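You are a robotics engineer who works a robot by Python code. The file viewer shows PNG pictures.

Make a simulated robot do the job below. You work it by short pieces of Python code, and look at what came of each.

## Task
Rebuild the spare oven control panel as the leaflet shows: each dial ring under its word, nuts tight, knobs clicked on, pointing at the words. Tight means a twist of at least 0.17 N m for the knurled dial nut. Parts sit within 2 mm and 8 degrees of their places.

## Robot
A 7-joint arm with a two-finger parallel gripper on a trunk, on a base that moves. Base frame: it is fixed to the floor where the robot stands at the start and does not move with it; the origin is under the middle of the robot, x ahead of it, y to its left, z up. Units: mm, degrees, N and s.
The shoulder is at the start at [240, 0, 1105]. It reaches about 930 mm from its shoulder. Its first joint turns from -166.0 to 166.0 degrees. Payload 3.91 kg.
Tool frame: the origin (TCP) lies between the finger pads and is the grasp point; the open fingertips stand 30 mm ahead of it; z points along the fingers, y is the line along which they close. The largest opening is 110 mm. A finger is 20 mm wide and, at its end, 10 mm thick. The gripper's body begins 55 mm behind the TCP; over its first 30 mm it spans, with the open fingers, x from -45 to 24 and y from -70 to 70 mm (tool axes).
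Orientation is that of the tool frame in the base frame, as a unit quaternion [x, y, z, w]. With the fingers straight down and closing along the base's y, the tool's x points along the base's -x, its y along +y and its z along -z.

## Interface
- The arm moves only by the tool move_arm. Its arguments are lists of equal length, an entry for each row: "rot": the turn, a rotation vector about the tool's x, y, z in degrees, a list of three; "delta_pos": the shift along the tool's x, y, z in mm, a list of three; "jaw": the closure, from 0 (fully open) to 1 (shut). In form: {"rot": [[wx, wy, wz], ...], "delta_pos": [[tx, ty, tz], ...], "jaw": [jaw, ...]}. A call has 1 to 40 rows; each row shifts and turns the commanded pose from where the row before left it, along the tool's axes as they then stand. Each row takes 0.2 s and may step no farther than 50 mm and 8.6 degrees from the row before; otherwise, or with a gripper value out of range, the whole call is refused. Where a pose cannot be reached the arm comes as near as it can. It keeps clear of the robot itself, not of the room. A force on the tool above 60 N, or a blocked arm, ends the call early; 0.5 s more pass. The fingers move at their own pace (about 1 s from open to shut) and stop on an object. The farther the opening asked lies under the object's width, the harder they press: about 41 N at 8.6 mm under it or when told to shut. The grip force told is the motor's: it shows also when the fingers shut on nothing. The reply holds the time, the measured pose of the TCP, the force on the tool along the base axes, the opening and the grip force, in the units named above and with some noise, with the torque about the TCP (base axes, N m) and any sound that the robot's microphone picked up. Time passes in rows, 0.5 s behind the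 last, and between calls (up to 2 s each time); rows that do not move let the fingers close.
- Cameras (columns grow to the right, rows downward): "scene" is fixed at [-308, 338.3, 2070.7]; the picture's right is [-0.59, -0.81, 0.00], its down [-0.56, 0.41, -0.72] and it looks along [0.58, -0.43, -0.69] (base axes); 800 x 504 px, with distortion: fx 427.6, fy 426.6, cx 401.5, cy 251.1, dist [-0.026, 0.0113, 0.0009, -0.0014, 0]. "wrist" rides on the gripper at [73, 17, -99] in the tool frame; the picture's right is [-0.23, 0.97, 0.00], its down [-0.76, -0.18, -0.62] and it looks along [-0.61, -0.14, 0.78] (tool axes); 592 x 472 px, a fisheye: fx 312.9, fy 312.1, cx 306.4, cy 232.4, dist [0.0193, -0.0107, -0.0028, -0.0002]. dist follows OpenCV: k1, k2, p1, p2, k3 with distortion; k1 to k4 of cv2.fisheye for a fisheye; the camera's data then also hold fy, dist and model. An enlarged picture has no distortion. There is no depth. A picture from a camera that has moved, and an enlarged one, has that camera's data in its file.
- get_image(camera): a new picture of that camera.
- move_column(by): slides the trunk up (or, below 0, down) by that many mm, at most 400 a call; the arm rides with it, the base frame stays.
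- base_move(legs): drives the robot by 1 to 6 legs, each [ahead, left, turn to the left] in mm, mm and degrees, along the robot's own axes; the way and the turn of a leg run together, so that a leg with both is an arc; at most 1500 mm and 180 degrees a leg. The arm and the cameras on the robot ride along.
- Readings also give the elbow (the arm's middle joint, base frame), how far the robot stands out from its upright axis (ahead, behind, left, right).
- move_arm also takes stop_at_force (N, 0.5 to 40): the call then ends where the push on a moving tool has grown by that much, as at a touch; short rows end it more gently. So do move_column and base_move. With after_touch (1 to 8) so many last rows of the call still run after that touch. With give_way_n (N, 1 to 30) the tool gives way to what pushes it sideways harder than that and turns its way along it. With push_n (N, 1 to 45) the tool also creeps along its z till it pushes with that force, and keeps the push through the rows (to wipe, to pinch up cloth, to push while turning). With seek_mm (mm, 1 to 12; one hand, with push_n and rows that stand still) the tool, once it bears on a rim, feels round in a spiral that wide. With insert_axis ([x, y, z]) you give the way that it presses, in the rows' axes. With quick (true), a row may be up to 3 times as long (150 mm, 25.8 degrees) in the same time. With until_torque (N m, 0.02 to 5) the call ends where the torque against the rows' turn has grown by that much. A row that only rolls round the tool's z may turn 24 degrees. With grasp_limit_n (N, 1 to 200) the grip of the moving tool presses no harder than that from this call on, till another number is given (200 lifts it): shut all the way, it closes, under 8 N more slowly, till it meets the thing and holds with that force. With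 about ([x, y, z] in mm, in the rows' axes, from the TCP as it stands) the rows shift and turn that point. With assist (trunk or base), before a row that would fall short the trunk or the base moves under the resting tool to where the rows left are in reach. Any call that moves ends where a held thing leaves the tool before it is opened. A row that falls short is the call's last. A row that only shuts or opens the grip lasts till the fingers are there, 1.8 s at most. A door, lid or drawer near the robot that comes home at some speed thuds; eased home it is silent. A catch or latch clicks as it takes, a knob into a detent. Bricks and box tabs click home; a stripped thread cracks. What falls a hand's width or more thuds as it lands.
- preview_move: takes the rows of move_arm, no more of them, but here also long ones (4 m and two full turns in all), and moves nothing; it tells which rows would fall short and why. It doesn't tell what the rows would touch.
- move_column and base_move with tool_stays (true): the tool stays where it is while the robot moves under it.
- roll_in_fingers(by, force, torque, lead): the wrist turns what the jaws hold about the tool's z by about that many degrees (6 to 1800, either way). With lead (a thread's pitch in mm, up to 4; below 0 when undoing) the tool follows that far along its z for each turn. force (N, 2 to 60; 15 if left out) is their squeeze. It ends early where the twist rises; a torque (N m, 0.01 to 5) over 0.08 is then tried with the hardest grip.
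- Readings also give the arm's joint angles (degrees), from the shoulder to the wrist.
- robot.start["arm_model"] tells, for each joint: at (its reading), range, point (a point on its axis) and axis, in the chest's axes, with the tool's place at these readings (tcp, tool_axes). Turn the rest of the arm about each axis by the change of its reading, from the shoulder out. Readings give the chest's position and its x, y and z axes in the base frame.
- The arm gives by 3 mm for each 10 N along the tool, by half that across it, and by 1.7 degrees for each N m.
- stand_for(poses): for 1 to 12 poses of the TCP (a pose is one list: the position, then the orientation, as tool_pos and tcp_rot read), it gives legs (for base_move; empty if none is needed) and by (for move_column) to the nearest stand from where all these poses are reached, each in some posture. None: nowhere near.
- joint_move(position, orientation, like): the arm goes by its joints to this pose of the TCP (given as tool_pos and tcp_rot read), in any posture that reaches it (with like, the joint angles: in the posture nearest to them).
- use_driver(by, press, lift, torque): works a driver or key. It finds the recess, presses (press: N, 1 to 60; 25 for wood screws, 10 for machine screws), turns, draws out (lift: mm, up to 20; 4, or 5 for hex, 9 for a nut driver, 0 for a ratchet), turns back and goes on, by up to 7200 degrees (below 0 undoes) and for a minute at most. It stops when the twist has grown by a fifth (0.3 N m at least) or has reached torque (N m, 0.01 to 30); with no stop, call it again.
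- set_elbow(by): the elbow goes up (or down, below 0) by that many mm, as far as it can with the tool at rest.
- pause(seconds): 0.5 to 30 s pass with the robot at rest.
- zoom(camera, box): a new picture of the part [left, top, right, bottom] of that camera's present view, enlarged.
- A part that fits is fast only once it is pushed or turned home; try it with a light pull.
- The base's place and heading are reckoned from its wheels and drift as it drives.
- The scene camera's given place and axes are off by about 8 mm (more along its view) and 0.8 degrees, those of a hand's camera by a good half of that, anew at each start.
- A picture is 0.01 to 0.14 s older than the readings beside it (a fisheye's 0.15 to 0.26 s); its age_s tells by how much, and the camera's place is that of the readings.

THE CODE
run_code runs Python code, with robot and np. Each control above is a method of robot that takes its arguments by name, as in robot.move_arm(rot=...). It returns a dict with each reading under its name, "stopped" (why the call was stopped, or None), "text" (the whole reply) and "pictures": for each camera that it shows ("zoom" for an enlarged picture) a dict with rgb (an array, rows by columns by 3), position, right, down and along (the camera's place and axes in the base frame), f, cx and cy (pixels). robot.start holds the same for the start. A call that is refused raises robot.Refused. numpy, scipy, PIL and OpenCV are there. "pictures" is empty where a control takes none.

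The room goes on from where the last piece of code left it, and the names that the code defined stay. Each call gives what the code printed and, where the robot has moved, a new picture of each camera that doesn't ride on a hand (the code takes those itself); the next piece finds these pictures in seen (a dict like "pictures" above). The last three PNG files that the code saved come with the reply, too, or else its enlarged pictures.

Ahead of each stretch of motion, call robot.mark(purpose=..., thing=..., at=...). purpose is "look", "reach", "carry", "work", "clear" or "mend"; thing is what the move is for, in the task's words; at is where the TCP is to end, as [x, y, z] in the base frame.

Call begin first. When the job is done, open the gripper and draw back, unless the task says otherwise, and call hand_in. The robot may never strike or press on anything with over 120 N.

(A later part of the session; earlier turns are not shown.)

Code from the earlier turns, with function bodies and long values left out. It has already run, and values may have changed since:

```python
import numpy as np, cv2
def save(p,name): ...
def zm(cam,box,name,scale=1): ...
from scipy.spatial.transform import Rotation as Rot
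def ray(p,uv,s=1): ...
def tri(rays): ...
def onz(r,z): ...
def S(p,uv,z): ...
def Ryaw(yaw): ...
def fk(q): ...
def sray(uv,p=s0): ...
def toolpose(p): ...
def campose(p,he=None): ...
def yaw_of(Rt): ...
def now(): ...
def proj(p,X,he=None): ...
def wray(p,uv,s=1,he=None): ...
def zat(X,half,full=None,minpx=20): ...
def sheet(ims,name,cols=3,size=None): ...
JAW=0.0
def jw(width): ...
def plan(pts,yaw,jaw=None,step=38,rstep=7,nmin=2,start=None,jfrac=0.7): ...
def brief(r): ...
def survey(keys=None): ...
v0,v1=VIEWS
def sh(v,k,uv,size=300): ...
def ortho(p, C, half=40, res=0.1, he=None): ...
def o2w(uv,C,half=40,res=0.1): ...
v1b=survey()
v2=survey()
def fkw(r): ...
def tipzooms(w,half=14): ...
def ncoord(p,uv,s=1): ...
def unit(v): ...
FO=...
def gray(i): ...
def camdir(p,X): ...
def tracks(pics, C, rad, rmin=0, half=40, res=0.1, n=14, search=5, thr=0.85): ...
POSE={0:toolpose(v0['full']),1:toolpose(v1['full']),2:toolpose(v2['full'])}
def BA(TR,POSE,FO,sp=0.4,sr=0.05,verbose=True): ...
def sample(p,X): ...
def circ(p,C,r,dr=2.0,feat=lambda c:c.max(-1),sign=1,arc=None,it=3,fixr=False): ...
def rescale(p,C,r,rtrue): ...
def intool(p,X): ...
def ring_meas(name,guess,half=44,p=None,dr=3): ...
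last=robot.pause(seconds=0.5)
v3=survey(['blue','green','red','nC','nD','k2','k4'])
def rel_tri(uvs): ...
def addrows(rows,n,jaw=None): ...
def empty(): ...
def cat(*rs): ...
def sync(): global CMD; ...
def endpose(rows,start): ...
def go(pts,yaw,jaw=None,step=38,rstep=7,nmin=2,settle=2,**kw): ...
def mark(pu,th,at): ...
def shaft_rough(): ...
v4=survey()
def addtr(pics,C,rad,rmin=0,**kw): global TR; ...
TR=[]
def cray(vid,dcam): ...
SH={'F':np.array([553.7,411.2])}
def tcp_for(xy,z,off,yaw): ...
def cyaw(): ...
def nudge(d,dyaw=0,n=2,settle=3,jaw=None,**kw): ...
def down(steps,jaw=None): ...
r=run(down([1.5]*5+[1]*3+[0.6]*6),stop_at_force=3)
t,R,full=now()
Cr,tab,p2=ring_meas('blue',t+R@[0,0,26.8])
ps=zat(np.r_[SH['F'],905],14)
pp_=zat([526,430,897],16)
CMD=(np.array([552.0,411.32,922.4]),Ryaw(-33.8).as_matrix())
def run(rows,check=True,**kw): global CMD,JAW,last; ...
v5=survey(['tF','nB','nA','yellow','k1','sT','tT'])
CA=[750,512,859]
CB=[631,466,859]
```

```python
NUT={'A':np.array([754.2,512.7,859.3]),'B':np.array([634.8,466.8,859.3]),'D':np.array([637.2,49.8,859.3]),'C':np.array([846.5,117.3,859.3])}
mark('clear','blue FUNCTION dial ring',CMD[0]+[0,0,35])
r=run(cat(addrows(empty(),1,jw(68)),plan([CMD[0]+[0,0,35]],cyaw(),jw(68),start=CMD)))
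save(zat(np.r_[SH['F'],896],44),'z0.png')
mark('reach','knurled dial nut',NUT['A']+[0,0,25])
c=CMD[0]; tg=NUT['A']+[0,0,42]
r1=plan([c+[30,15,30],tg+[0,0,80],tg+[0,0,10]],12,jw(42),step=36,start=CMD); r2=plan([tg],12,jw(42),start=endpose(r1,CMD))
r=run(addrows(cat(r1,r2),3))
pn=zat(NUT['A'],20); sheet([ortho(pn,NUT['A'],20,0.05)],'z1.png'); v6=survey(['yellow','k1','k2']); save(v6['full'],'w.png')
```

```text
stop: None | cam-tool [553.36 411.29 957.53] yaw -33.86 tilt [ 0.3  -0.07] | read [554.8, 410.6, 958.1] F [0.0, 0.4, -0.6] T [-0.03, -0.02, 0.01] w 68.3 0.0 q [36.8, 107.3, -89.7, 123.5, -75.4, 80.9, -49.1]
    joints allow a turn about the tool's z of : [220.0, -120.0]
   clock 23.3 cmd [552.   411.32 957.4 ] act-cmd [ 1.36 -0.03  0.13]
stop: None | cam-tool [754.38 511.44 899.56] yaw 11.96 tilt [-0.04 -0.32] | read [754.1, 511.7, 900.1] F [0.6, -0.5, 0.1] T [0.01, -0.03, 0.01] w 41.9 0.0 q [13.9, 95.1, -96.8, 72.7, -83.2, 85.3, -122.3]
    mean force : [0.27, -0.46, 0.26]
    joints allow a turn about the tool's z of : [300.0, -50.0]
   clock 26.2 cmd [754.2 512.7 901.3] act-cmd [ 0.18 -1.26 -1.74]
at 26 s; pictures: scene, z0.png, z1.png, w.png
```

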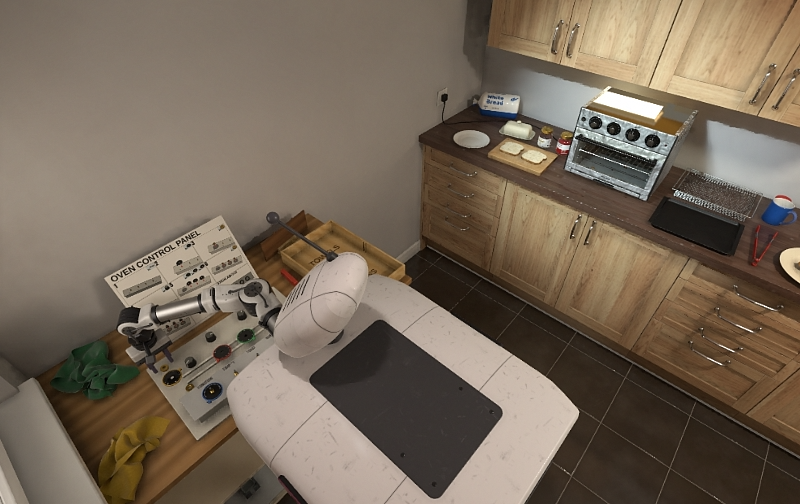

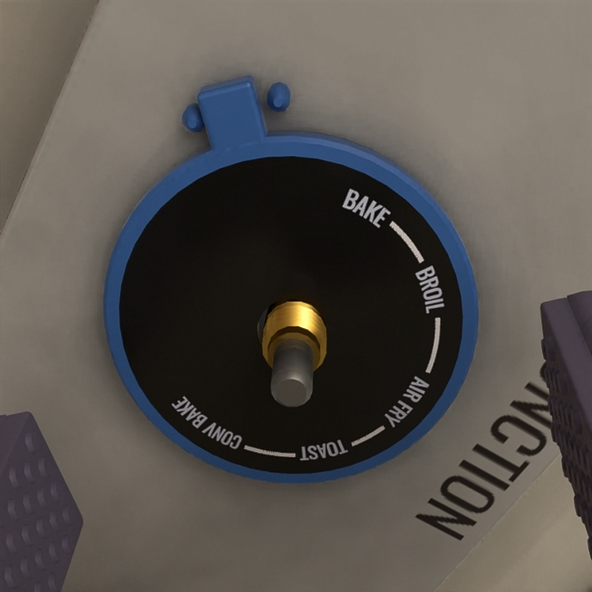

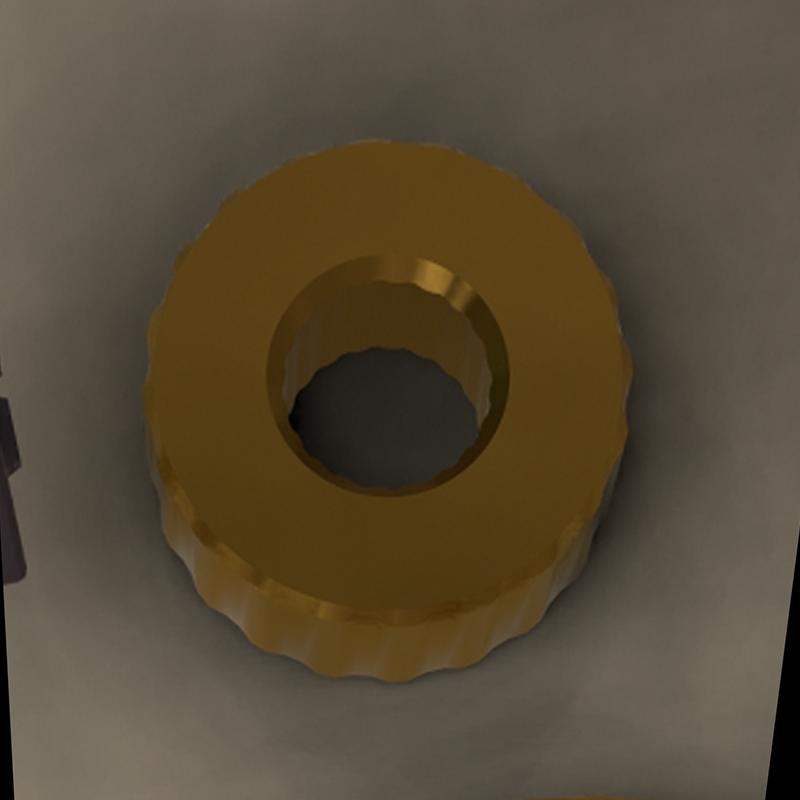

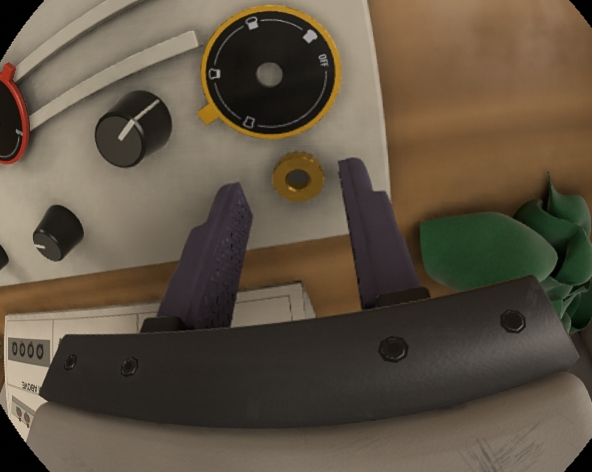

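```python
Cy,taby,py=ring_meas('yellow',[704,503,857],p=v6['yellow'],dr=4)
lum=lambda c:np.log(c.sum(-1)+20)
for z in (858,859,860):
    g=onz((campose(pn)[0],np.array([755.4,513.3,859.3])-campose(pn)[0]),z)
    C,r_,q=circ(pn,g,6.08,0.25,feat=lum,sign=0,it=1); C2,r2,q2=circ(pn,g,11.7,0.25,feat=lum,sign=0,it=1); print(z,C,r_,q,C2,r2,q2,intool(pn,C))
TZ42=tipzooms(41.9); sheet(TZ42,'z2.png',2,888); sheet([ortho(py,Cy,50,0.125)],'z1.png')
```

```text
yellow C [706.71 502.56 854.66] q 0.99 tool [48.39  1.43 44.98] tab 298.85 (w 13.5) rel 286.89
858 [756.15 513.24 858.  ] 6.1289939451276565 1.0 [756.13 513.24 858.  ] 11.824246748645825 0.9111111111111111 [-2.18  1.62 41.55]
859 [755.59 513.29 859.  ] 6.081372982108325 1.0 [755.58 513.28 859.  ] 11.744223245871622 0.7611111111111111 [-1.64  1.78 40.55]
860 [755.03 513.34 860.  ] 6.033461194239979 1.0 [755.02 513.33 860.  ] 11.658554935488924 0.6888888888888889 [-1.1   1.93 39.55]
at 26 s; pictures: z2.png, z1.png
```

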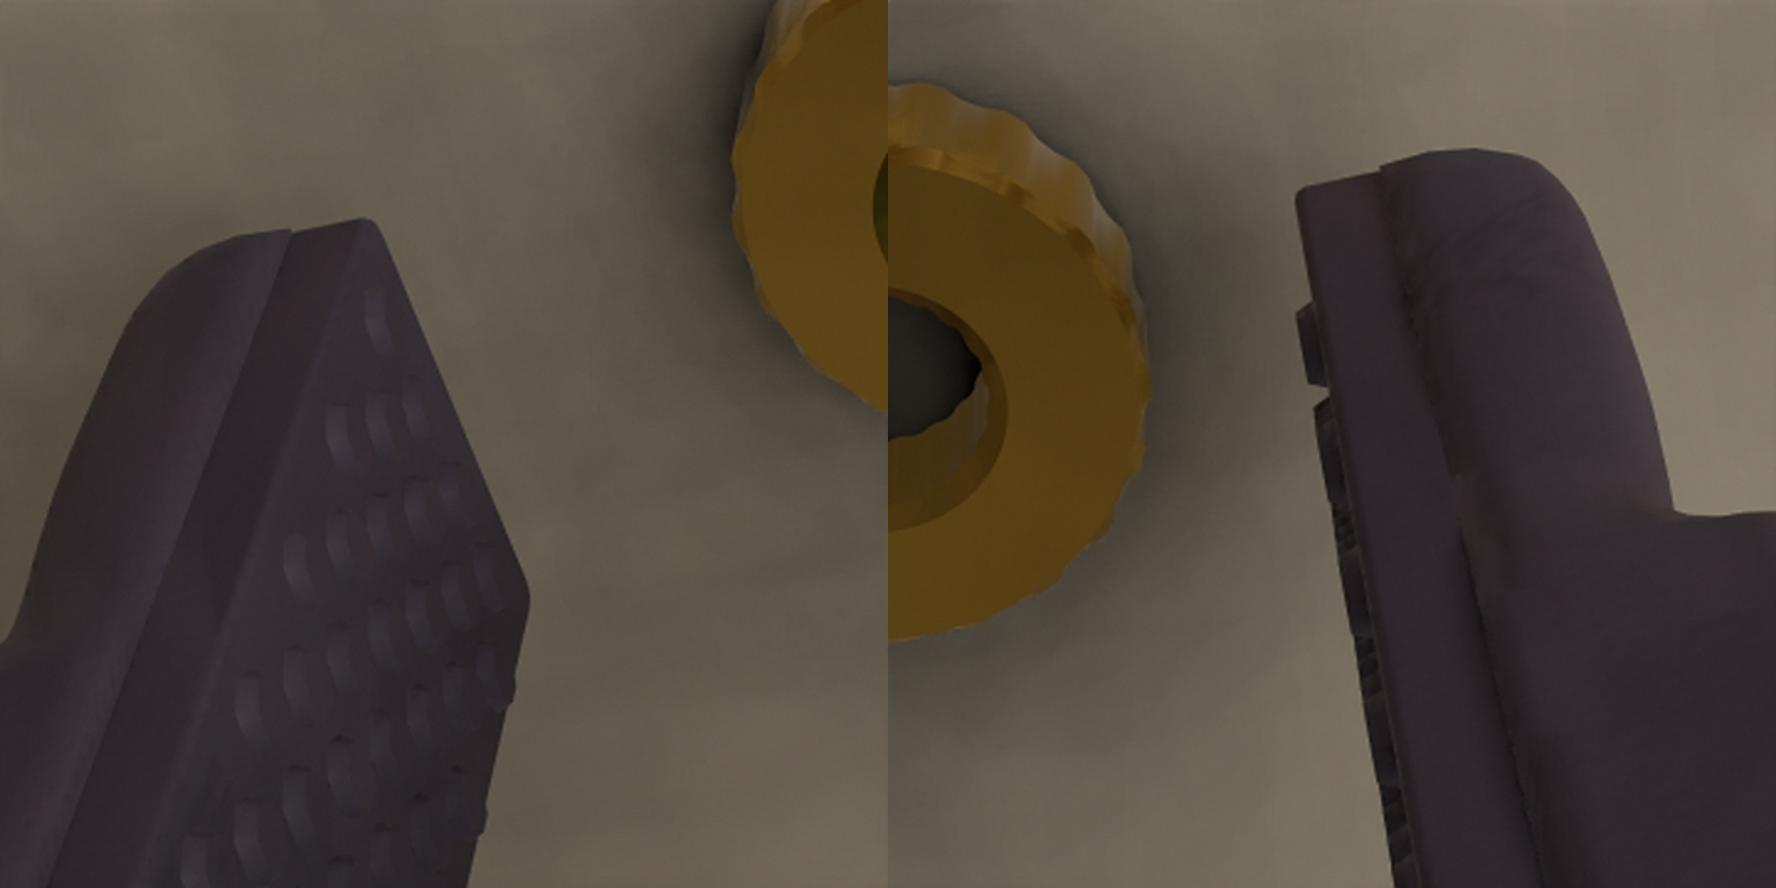

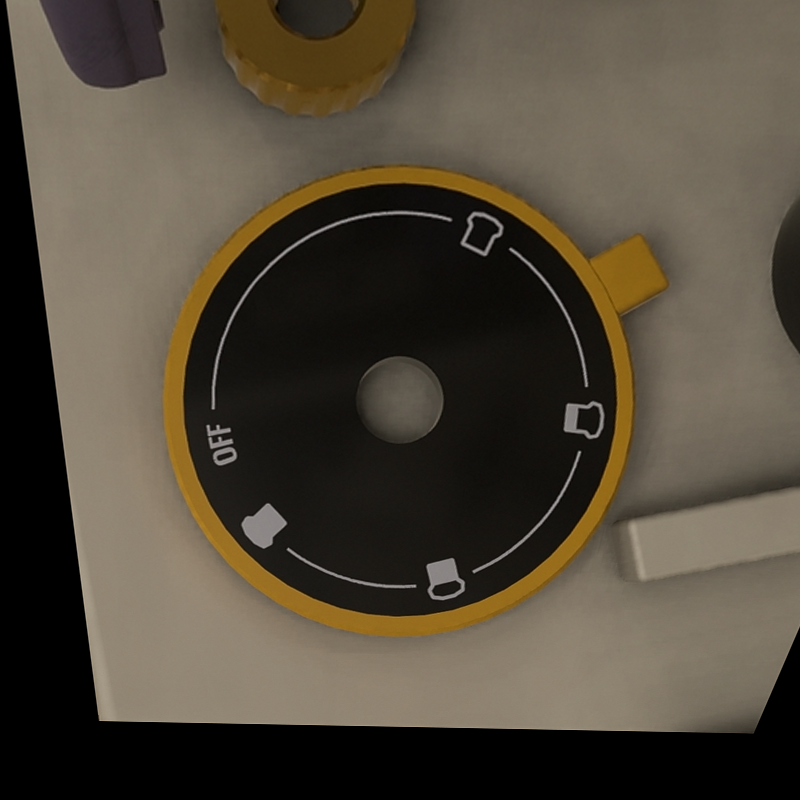

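```python
FO+=[(unit(ncoord(TZ42[0],(374,216),1.5)),(1,-1,41.9)),(unit(ncoord(TZ42[0],(531,590),1.5)),(-1,-1,41.9)),(unit(ncoord(TZ42[1],(406,190),1.5)),(1,1,41.9))]
POSE[5]=toolpose(v5['full']);POSE[6]=toolpose(v6['full'])
addtr([(6,v6['yellow']),(4,v4['yellow']),(5,v5['yellow']),(0,v0['yellow'])],[706.5,502.6,854.8],25,15)
addtr([(4,v4['tF']),(5,v5['tF'])],[595,419,890.5],24)
he,X,DP=BA(TR,POSE,FO); print(X[-16::2])
HE=he.copy()
Cy,taby,py=ring_meas('yellow',[706,503,855],p=v6['yellow'])
_=ring_meas('blue',[731.5,162.3,864],p=v3['blue'])
_=ring_meas('blue',Cr,p=p2)
RN=6.14
def nut_meas(guess,p=None,fixz=False,wide=3.0):
    p=p or zat(guess,18); guess=np.array(guess,float)
    best=None; a=np.radians(np.arange(0,360,6)); cs=np.c_[np.cos(a),np.sin(a),0*a]
    g=np.arange(-wide,wide+.01,0.15); G=np.array([[x,y,0] for x in g for y in g])+guess
    sc=0
    for rr in (RN,11.83):
        d=np.abs(lum(sample(p,G[:,None]+cs*(rr+0.15)))-lum(sample(p,G[:,None]+cs*(rr-0.15)))); sc=sc+np.nanmean(np.minimum(d,0.15),1)
    C=G[np.argmax(sc)]
    C,r_,q=circ(p,C,RN,0.3,feat=lum,sign=0,it=1); C,r_,q=circ(p,C,r_,0.2,feat=lum,sign=0,it=1)
    if not fixz: C=rescale(p,C,r_,RN)
    print('nut',C,'r %.3f q %.2f'%(r_,q),'tool',intool(p,C)); return C,p
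Cn,pn=nut_meas([755,513,858],pn)
```

```text
[706.5, 502.6, 854.8] 7 [4, 4, 4, 4, 4, 4, 4]
[595, 419, 890.5] 3 [2, 2, 2]
he [-5.38  4.86 10.99 -0.12 -0.02 -0.16] sd [0.23 0.16 0.42 0.07 0.06 0.04] fp [-0.27  0.7  -0.06] med err mrad 0.04720570842003174 finger [0.41 0.62 0.66 0.09 1.72 0.41 2.18 0.51]
0 [ 0.2  -0.01 -0.07  0.01  0.01 -0.05]
1 [-0.67  1.24 -0.31  0.    0.07  0.03]
2 [ 0.56 -0.08  0.43  0.05 -0.01  0.01]
3 [ 0.95 -0.68 -0.39 -0.01 -0.03 -0.03]
4 [-0.46 -0.57  0.26 -0.05 -0.02 -0.05]
5 [-0.55  0.08  0.06  0.01 -0.    0.01]
6 [-0.03  0.01  0.01  0.    0.    0.02]
[[590.05 429.13 891.52]
 [600.71 427.3  891.53]
 [596.05 405.8  891.62]
 [701.62 525.73 855.66]
 [726.   494.05 855.68]
 [690.69 517.41 855.68]
 [725.79 489.14 855.69]
 [596.11 405.78 891.53]]
yellow C [706.07 502.62 855.9 ] q 0.99 tool [49.01  1.62 43.74] tab 298.80 (w 13.6) rel 286.84
blue C [730.83 163.29 865.33] q 0.98 tool [ 1.02  0.9  34.3 ] tab 170.55 (w 13.9) rel 179.19
blue C [552.57 411.06 896.82] q 0.97 tool [-0.04  0.02 25.35] tab 147.40 (w 17.8) rel 181.30
nut [755.64 513.29 859.02] r 6.189 q 1.00 tool [-1.69  1.76 40.53]
at 26 s; pictures: none, as the robot has not moved
```

```python
def grab(X,p,ztool,lim,extra=0.0,n=4,dyaw=0,dxy=(0,0)):
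    d=CMD[1]@(intool(p,X)-[dxy[0],dxy[1],ztool-extra])
    Rb=Rot.from_euler('z',dyaw,degrees=True)*Rot.from_matrix(CMD[1])
    return run(addrows(addrows(plan([CMD[0]+[d[0],d[1],d[2]*0.4],CMD[0]+d],Rb,nmin=n,start=CMD),1),1,1.0),grasp_limit_n=lim)
r=grab(Cn,pn,23.3,20,0.4)
t,R,full=now(); Cn2,pn2=nut_meas(t+R@[0,0,23.3]); save(pn2,'z1.png')
```

```text
stop: None | cam-tool [756.25 513.3  883.32] yaw 12.02 tilt [ 0.01 -0.28] | read [756.2, 513.6, 882.7] F [0.3, -0.8, 0.8] T [0.02, 0.05, -0.06] w 24.2 19.8 q [13.5, 93.7, -97.8, 72.0, -84.2, 84.1, -122.6]
    mean force : [-0.15, -0.16, -0.06]
    joints allow a turn about the tool's z of : [300.0, -50.0]
   clock 28.8 cmd [755.48 514.78 883.67] act-cmd [ 0.77 -1.48 -0.35]
nut [755.41 513.03 860.04] r 6.141 q 1.00 tool [ 0.86  0.03 23.28]
at 29 s; pictures: scene, z1.png
```

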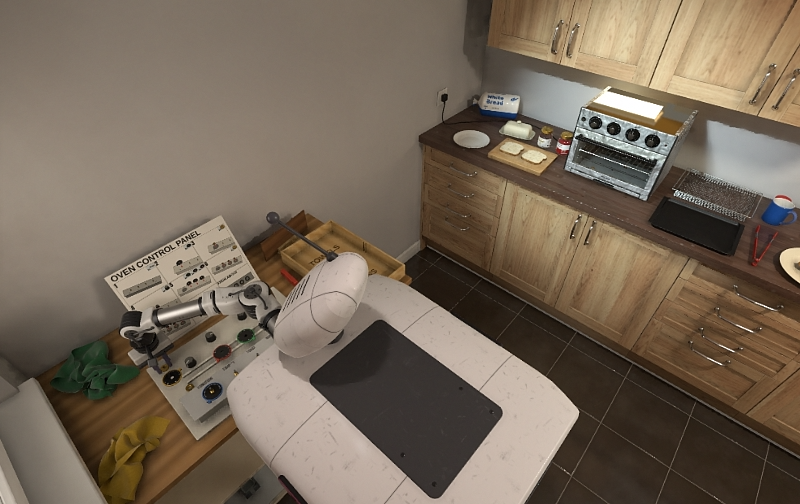

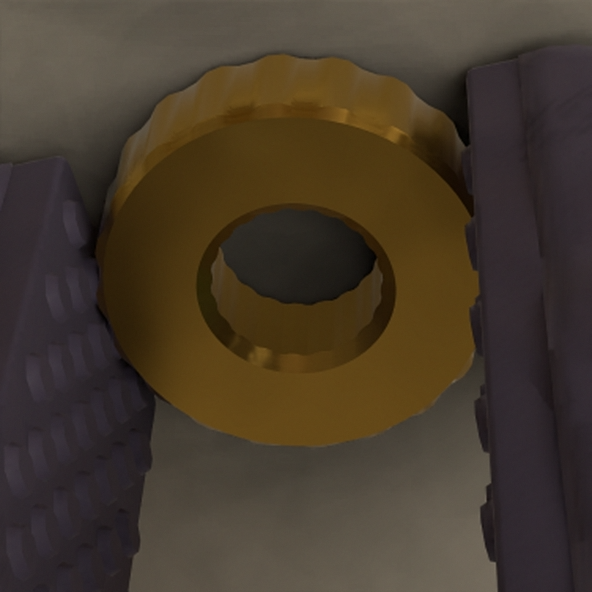

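```python
SHC={'F':np.array([552.3,411.7])}; SH['F']=np.array([553.0,411.4]); ZT=915.2
off=intool(pn2,Cn2)
def carry_nut(k,off,yaw,lift=95):
    a=tcp_for(SHC[k],962,off,yaw); b=tcp_for(SHC[k],ZT+off[2]+0.8,off,yaw); c=CMD[0]
    mark('carry','knurled dial nut',b-[0,0,4])
    r1=plan([c+[0,0,lift],np.r_[(c[:2]+a[:2])/2,1000],a+[0,0,35],a],yaw,step=32,start=CMD); r2=plan([b],yaw,nmin=7,start=endpose(r1,CMD))
    return run(addrows(cat(r1,r2),3))
r=carry_nut('F',off,12)
t,R,full=now(); Cn2,pn2=nut_meas(t+R@off,wide=1); save(full,'w.png')
sheet([pn2,ortho(pn2,Cn2,10,0.025)],'z1.png',2,800)
```

```text
stop: None | cam-tool [555.55 412.25 938.69] yaw 12.03 tilt [ 0.07 -0.25] | read [554.7, 412.7, 937.4] F [0.8, 0.4, 0.1] T [0.0, -0.01, 0.0] w 24.2 19.0 q [36.2, 102.1, -90.2, 123.6, -80.0, 83.5, -93.8]
    mean force : [0.14, -0.03, -0.29]
    joints allow a turn about the tool's z of : [270.0, -80.0]
   clock 33.3 cmd [553.15 411.85 939.28] act-cmd [ 2.41  0.4  -0.58]
nut [554.58 412.03 915.7 ] r 6.156 q 0.97 tool [ 1.    0.09 22.99]
at 33 s; pictures: scene, w.png, z1.png
```

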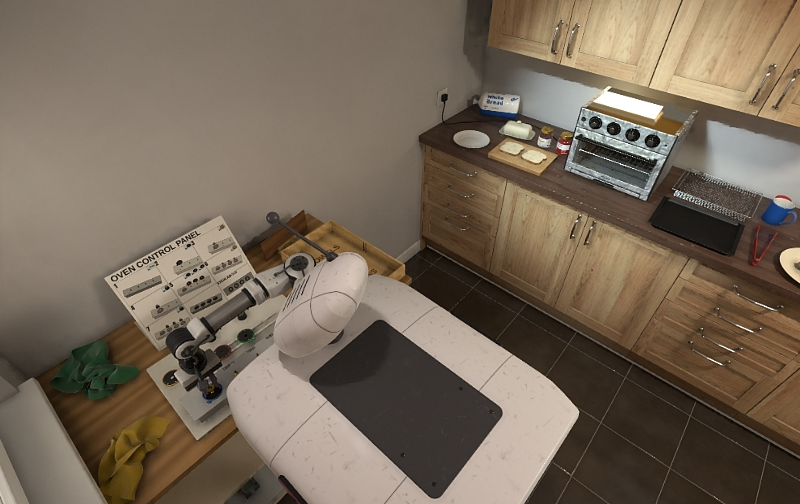

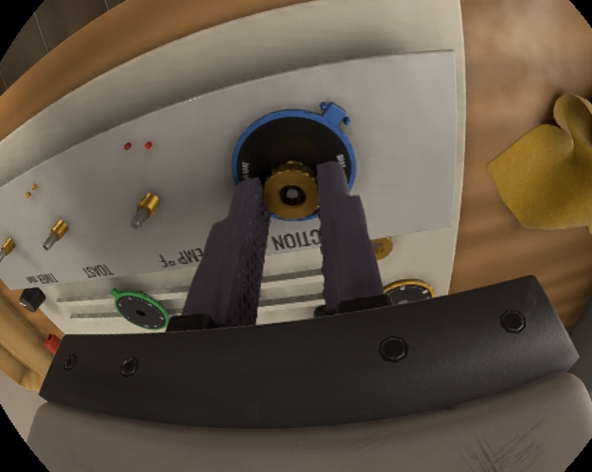

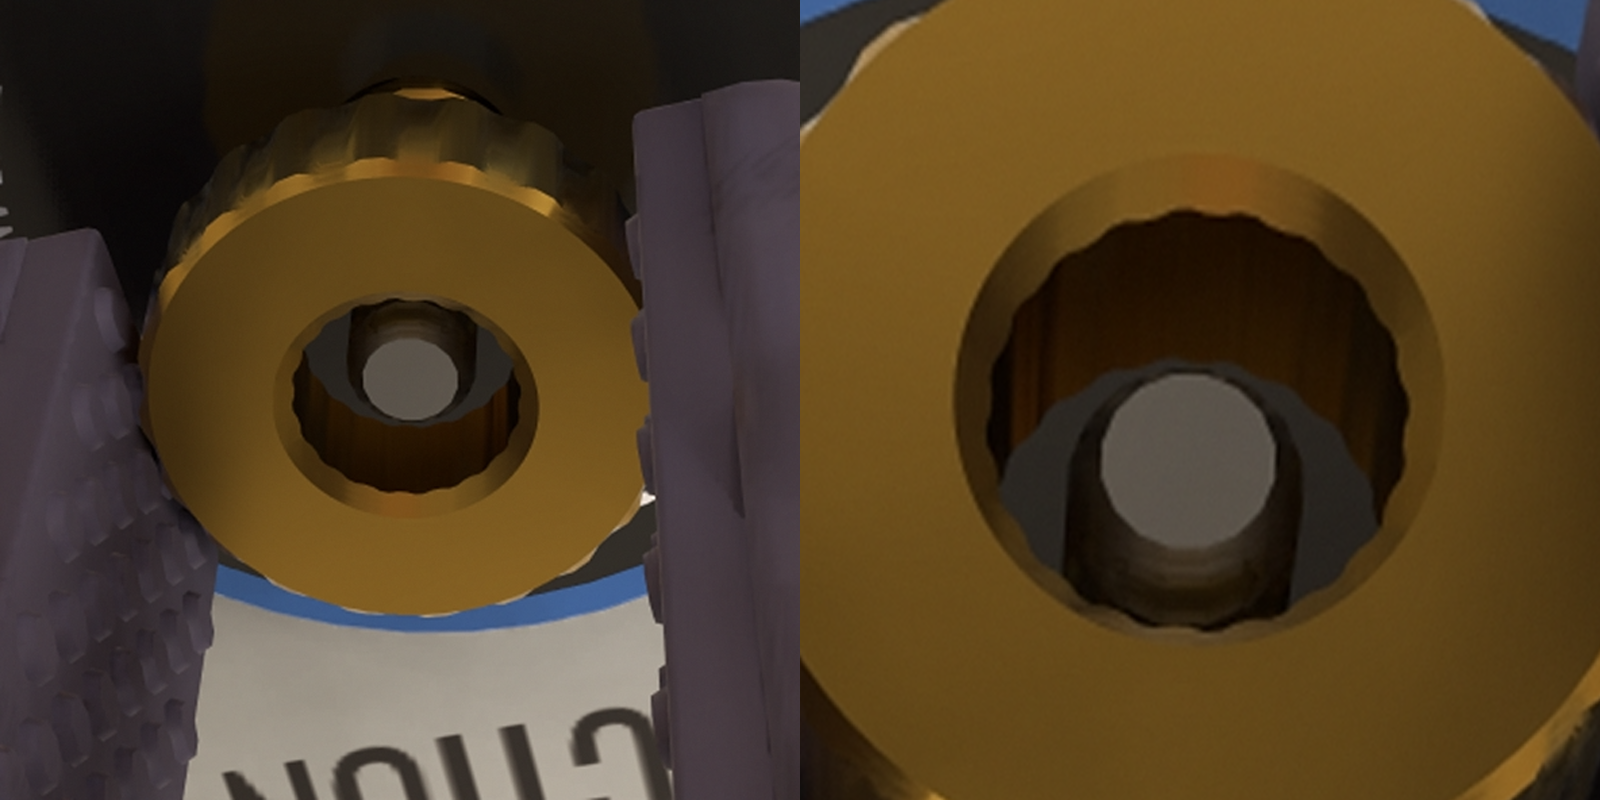

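```python
def top_meas(guess,z,p=None,wide=3):
    p=p or zat(guess,12); a=np.radians(np.arange(0,360,8)); cs=np.c_[np.cos(a),np.sin(a),0*a]
    g=np.arange(-wide,wide+.01,0.1); G=np.array([[x,y,0] for x in g for y in g])+np.r_[guess[:2],z]
    d=np.abs(lum(sample(p,G[:,None]+cs*2.33))-lum(sample(p,G[:,None]+cs*2.07))); sc=np.nanmean(np.minimum(d,0.2),1)
    sc-=np.nanstd(lum(sample(p,G[:,None]+cs*1.9)),1)
    C=G[np.argmax(sc)]; C,r_,q=circ(p,C,2.2,0.2,feat=lum,sign=0,it=1)
    print('top',C,'r %.3f q %.2f'%(r_,q),'tool',intool(p,C)); return C,p
print('seated view:'); Cr5,_,_=ring_meas('blue',Cr,p=p2)
for dz in (18,18.5,19): Ct,_=top_meas(Cr5,Cr5[2]+dz,p=p2); print(Ct-Cr5)
print('now:'); Cr6,_,p6=ring_meas('blue',np.r_[SH['F'],896.8])
for dz in (18,18.5,19): Ct,_=top_meas(Cr6,Cr6[2]+dz,p=pn2); print(Ct-Cr6,Ct-Cn2)
```

```text
seated view:
blue C [552.57 411.06 896.82] q 0.97 tool [-0.04  0.02 25.35] tab 147.40 (w 17.8) rel 181.30
top [553.66 410.78 914.82] r 2.241 q 0.86 tool [-1.16  0.39  7.35]
[ 1.09 -0.28 18.  ]
top [553.42 411.06 915.32] r 2.237 q 0.90 tool [-0.81  0.49  6.85]
[ 0.85  0.   18.5 ]
top [553.18 411.36 915.82] r 2.225 q 0.86 tool [-0.44  0.6   6.35]
[ 0.6  0.3 19. ]
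now:
blue C [552.9  411.97 896.34] q 0.83 tool [ 2.66  0.46 42.35] tab 145.90 (w 23.8) rel 133.87
top [553.89 412.23 914.34] r 2.243 q 1.00 tool [ 1.64  0.43 24.35]
[ 0.99  0.26 18.  ] [-0.69  0.19 -1.36]
top [553.58 412.26 914.84] r 2.232 q 1.00 tool [ 1.93  0.52 23.85]
[ 0.68  0.29 18.5 ] [-1.    0.23 -0.86]
top [553.27 412.29 915.34] r 2.222 q 1.00 tool [ 2.23  0.62 23.35]
[ 0.37  0.32 19.  ] [-1.31  0.26 -0.36]
at 33 s; pictures: 283_zoom.png
```

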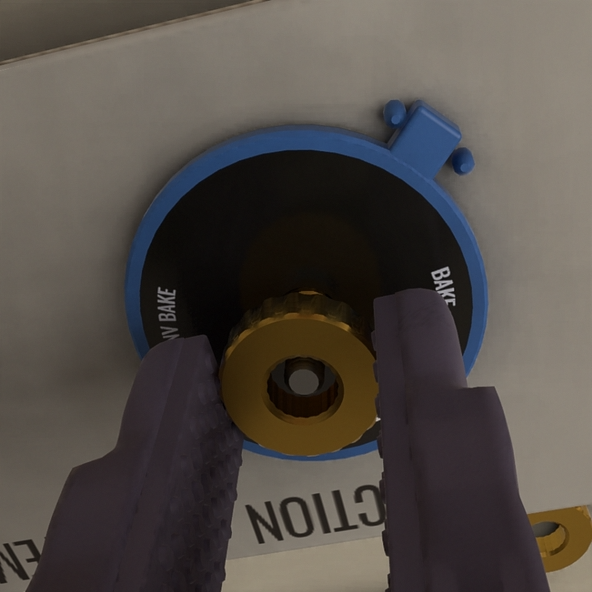

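```python
RN=6.165; DZT=19.2
d=CMD[1]@np.array([1.6,0.62,0.8])
r1=plan([CMD[0]+d],cyaw(),nmin=2,start=CMD)
r=run(cat(r1,down([0.6]*12)),stop_at_force=3)
t,R,full=now(); Cn2,pn2=nut_meas(t+R@off,wide=1)
Cr6,_,p6=ring_meas('blue',np.r_[SH['F'],896.8]); Ct,_=top_meas(Cr6,Cr6[2]+DZT,p=pn2); print(Ct-Cr6,Ct-Cn2,'nut over ring',Cn2[2]-Cr6[2])
sheet([pn2,p6],'z1.png',2,800)
```

```text
stop: stopped in row 13: the force on the tool changed by as much as was asked; the commanded pose now lies on the row's line, as far along as the tool got | cam-tool [553.32 412.1  932.77] yaw 12.01 tilt [ 0.05 -0.32] | read [552.3, 411.8, 932.7] F [-0.5, 0.5, 0.0] T [-0.01, 0.01, 0.0] w 24.1 18.9 q [36.1, 101.8, -90.8, 124.0, -80.6, 83.1, -93.3]
    joints allow a turn about the tool's z of : [270.0, -80.0]
    stopped in row 13 : the force on the tool changed by as much as was asked; the commanded pose now lies on the row's line, as far along as the tool got
   clock 36.5 cmd [551.45 412.13 932.72] act-cmd [ 1.87 -0.03  0.05]
nut [553.19 411.86 908.95] r 6.135 q 0.98 tool [ 0.17 -0.07 23.82]
blue C [552.34 411.58 897.68] q 0.95 tool [ 1.06 -0.11 35.09] tab 146.00 (w 23.4) rel 133.99
top [552.61 411.95 916.88] r 2.191 q 0.97 tool [ 0.72  0.09 15.89]
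[ 0.27  0.37 19.2 ] [-0.58  0.09  7.93] nut over ring 11.273980573058793
at 36 s; pictures: scene, z1.png
```

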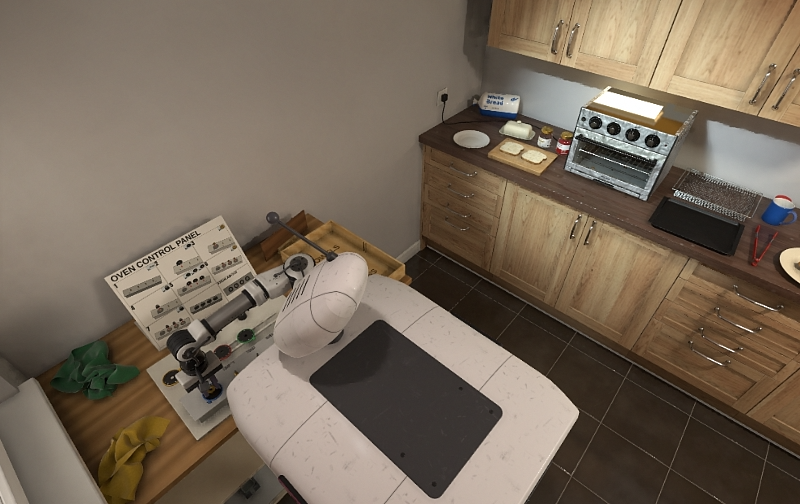

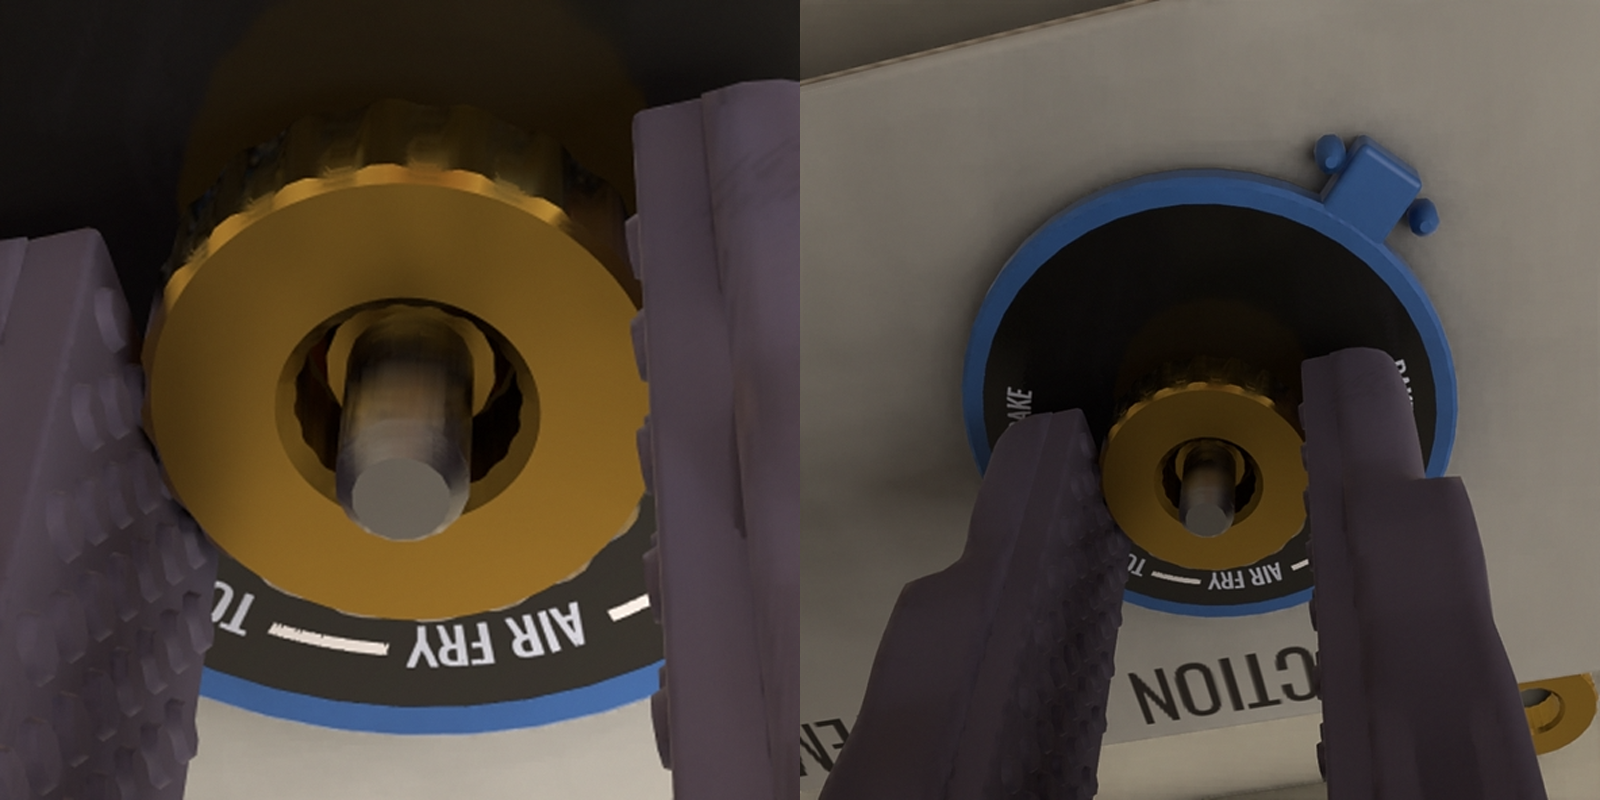

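```python
mark('work','knurled dial nut',CMD[0]-[0,0,3.5])
last=r=robot.roll_in_fingers(by=360,force=15,torque=0.26,lead=1.5); print(r['text'])
def nut_state(k,color,show=True):
    Cr6,_,p6=ring_meas(color,np.r_[SH[k],896.8]); pn2=zat(Cr6+[0,0,12],18); Ct,_=top_meas(Cr6,Cr6[2]+DZT,p=pn2)
    Cn2,_=nut_meas(Ct-[0,0,9.5],p=pn2,fixz=True,wide=2)
    o=campose(pn2)[0]; d=Cn2-o; s=(Ct-o)[:2]@d[:2]/(d[:2]@d[:2]); Cn3=o+d*s
    print('nut top over ring top %.2f'%(Cn3[2]-Cr6[2]),'shaft-ring',(Ct-Cr6)[:2],'nut in tool',intool(pn2,Cn3))
    if show: sheet([pn2,p6],'z1.png',2,800)
    return Cr6,Ct,Cn3,pn2
_=nut_state('F','blue')
```

```text
clock: 49.2
tool_pos: [553.8, 411.8, 930.1]
tcp_rot: [0.995, 0.102, -0.001, -0.001]
force: [-0.3, 0.3, -0.1]
mean force: [0.06, -0.07, -0.27]
ft_torque: [0.03, 0.02, -0.01]
grip_width: 38.2
grip_force: 0.0
joint angles: [34.8, 116.8, -99.7, 124.0, -71.7, 67.9, 83.1]
elbow: [546.1, 71.7, 1260.0]
trunk travel left (down, up): [-619.0, 63.0]
robot x, y, heading: [1.0, 121.4, 11.6]
stands out: [699.0, 340.0, 340.0, 340.0]
chest position: [138.3, 148.0, 1103.7]
chest axes: [[0.9798, 0.1998, 0.0], [-0.1998, 0.9798, 0.0], [0.0, 0.0, 1.0]]
fingers rolled: 360.0
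strokes: 3
blue C [552.32 410.75 896.58] q 0.98 tool [-0.74  0.2  34.52] tab 150.65 (w 12.1) rel 318.99
top [553.1  410.88 915.78] r 2.196 q 0.97 tool [ 0.03  0.23 15.32]
nut [552.   411.02 906.28] r 6.206 q 0.99 tool [-1.   -0.13 24.82]
nut top over ring top 11.42 shaft-ring [0.78 0.12] nut in tool [ 0.04  0.21 23.09]
at 49 s; pictures: scene, z1.png
```

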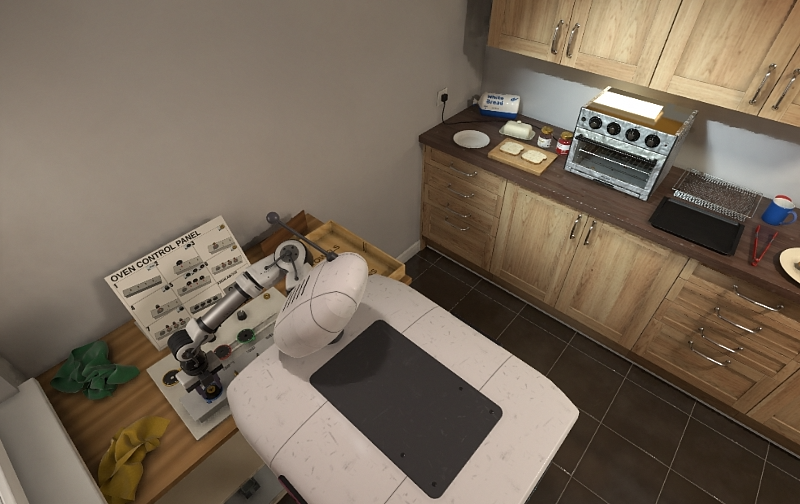

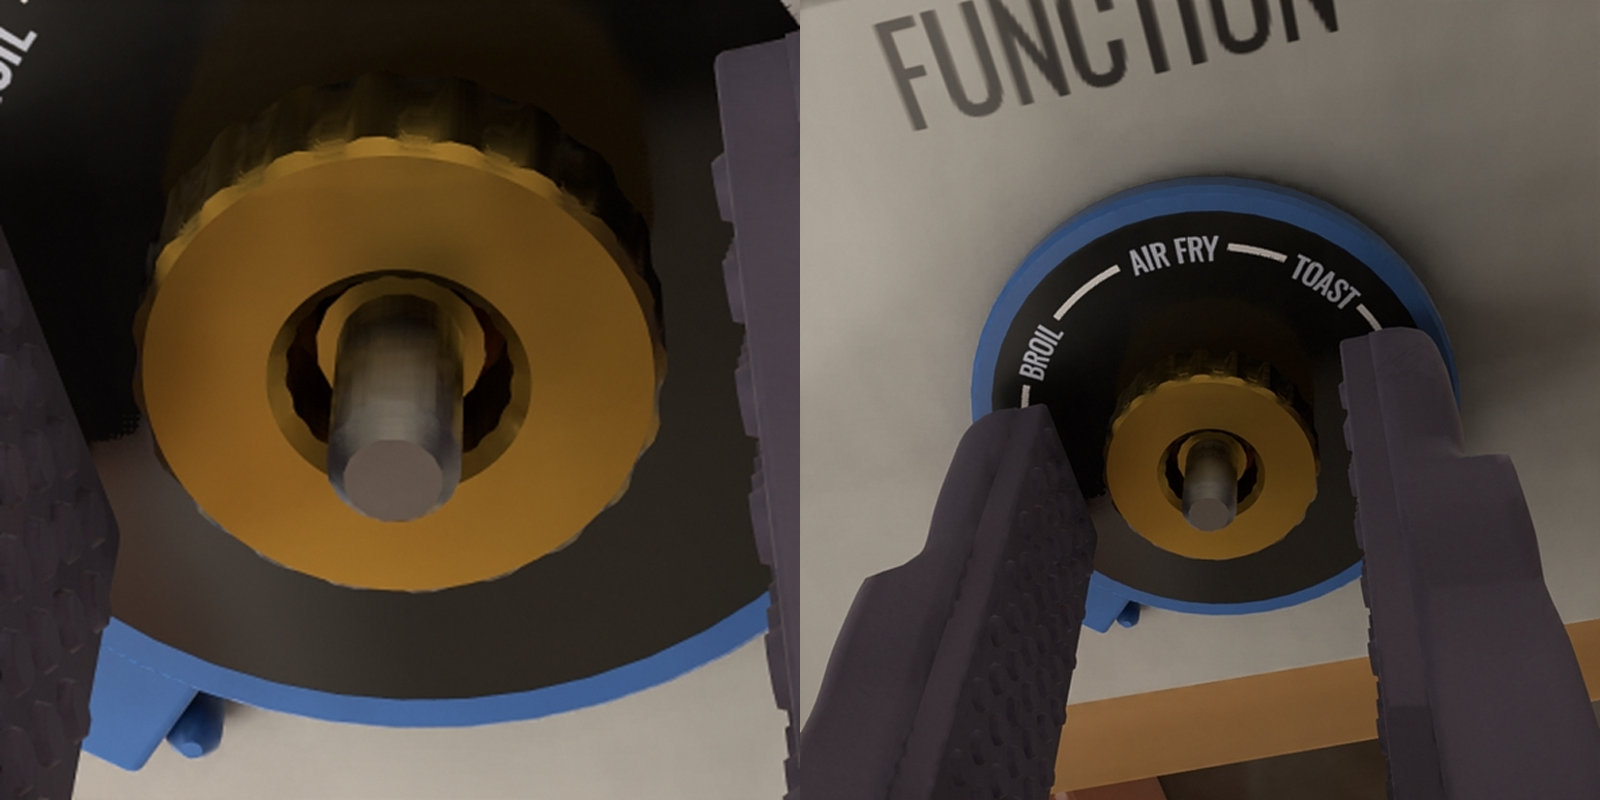

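```python
last=r=robot.roll_in_fingers(by=1800,force=15,torque=0.26,lead=1.0); print(r['text'])
_=nut_state('F','blue')
```

```text
clock: 100.7
tool_pos: [552.0, 410.9, 928.6]
tcp_rot: [0.601, 0.799, -0.005, 0.003]
force: [1.3, -0.2, 0.7]
mean force: [0.46, 0.11, 0.15]
ft_torque: [0.02, -0.03, -0.01]
grip_width: 38.6
grip_force: 0.0
joint angles: [35.6, 107.0, -94.5, 123.9, -77.9, 77.6, -8.3]
elbow: [565.7, 57.8, 1205.9]
trunk travel left (down, up): [-619.0, 63.0]
robot x, y, heading: [1.0, 121.4, 11.6]
stands out: [655.0, 340.0, 340.0, 340.0]
chest position: [138.3, 148.0, 1103.7]
chest axes: [[0.9798, 0.1998, 0.0], [-0.1998, 0.9798, 0.0], [0.0, 0.0, 1.0]]
fingers rolled: 920.0
strokes: 8
stopped: the twist at the wrist rose to the torque asked for
blue C [550.83 411.82 895.16] q 0.98 tool [ 0.09 -0.57 31.6 ] tab 143.35 (w 25.1) rel 217.29
top [551.43 412.19 914.36] r 2.218 q 0.83 tool [ 0.12  0.03 12.4 ]
nut [551.46 413.58 904.86] r 6.022 q 0.91 tool [ 1.53  0.48 21.88]
nut top over ring top 7.53 shaft-ring [0.6  0.37] nut in tool [ 0.22  0.06 24.06]
at 101 s; pictures: scene, z1.png
```

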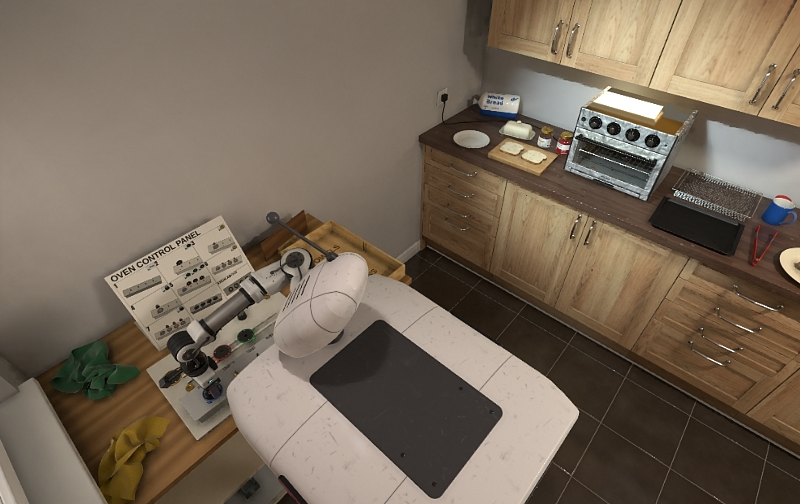

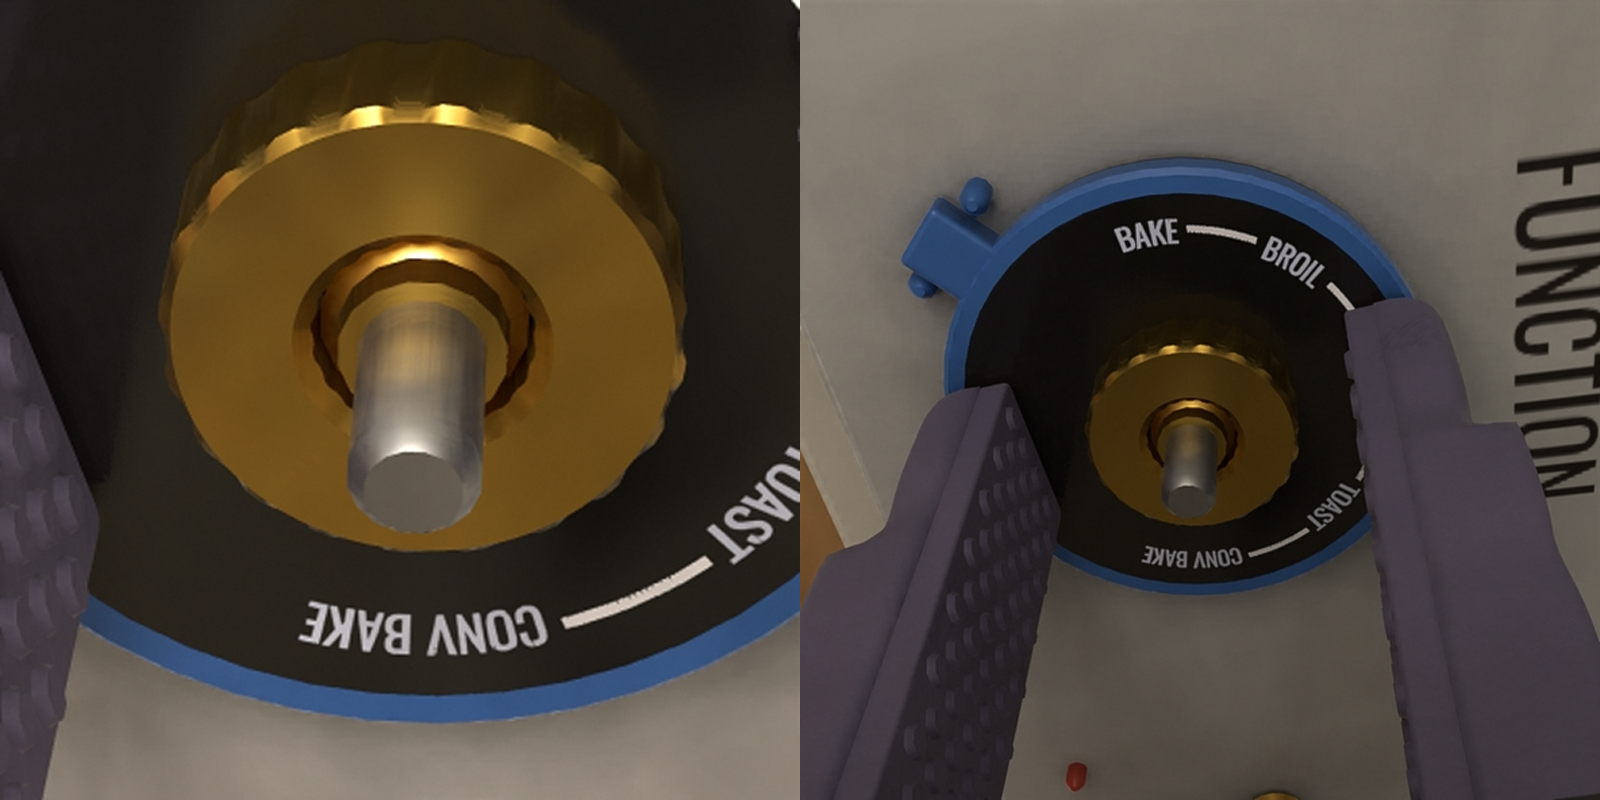

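```python
sync(); JAW=jw(38.6); print(CMD[0],cyaw(),np.degrees(CMD[1][:2,2]),fkw(last), np.degrees((np.array(last['chest axes']).T@fk(last['joint angles'])[1])[:2,2]))
K1=[724,438,876];K2=[780,348,876];K3=[806,225,876];K4=[714,75,876]
items=[(v4,'k1',K1),(v6,'k1',K1),(v0,'k1',K1),(v2,'k2',K2),(v6,'k2',K2),(v1b,'k3',K3),(v0,'k3',K3),(v1b,'k4',K4),(v3,'k4',K4)]
sheet([np.clip(ortho(v[k],K,25,0.1)*1.5,0,255).astype(np.uint8) for v,k,K in items],'z1.png',3)
```

```text
[551.46 412.17 926.76] -73.93668141669527 [-0.12 -0.51] (array([551.76, 410.89, 927.31]), np.float64(-73.96088294770905)) [-0.11 -0.65]
at 101 s; pictures: z1.png
```

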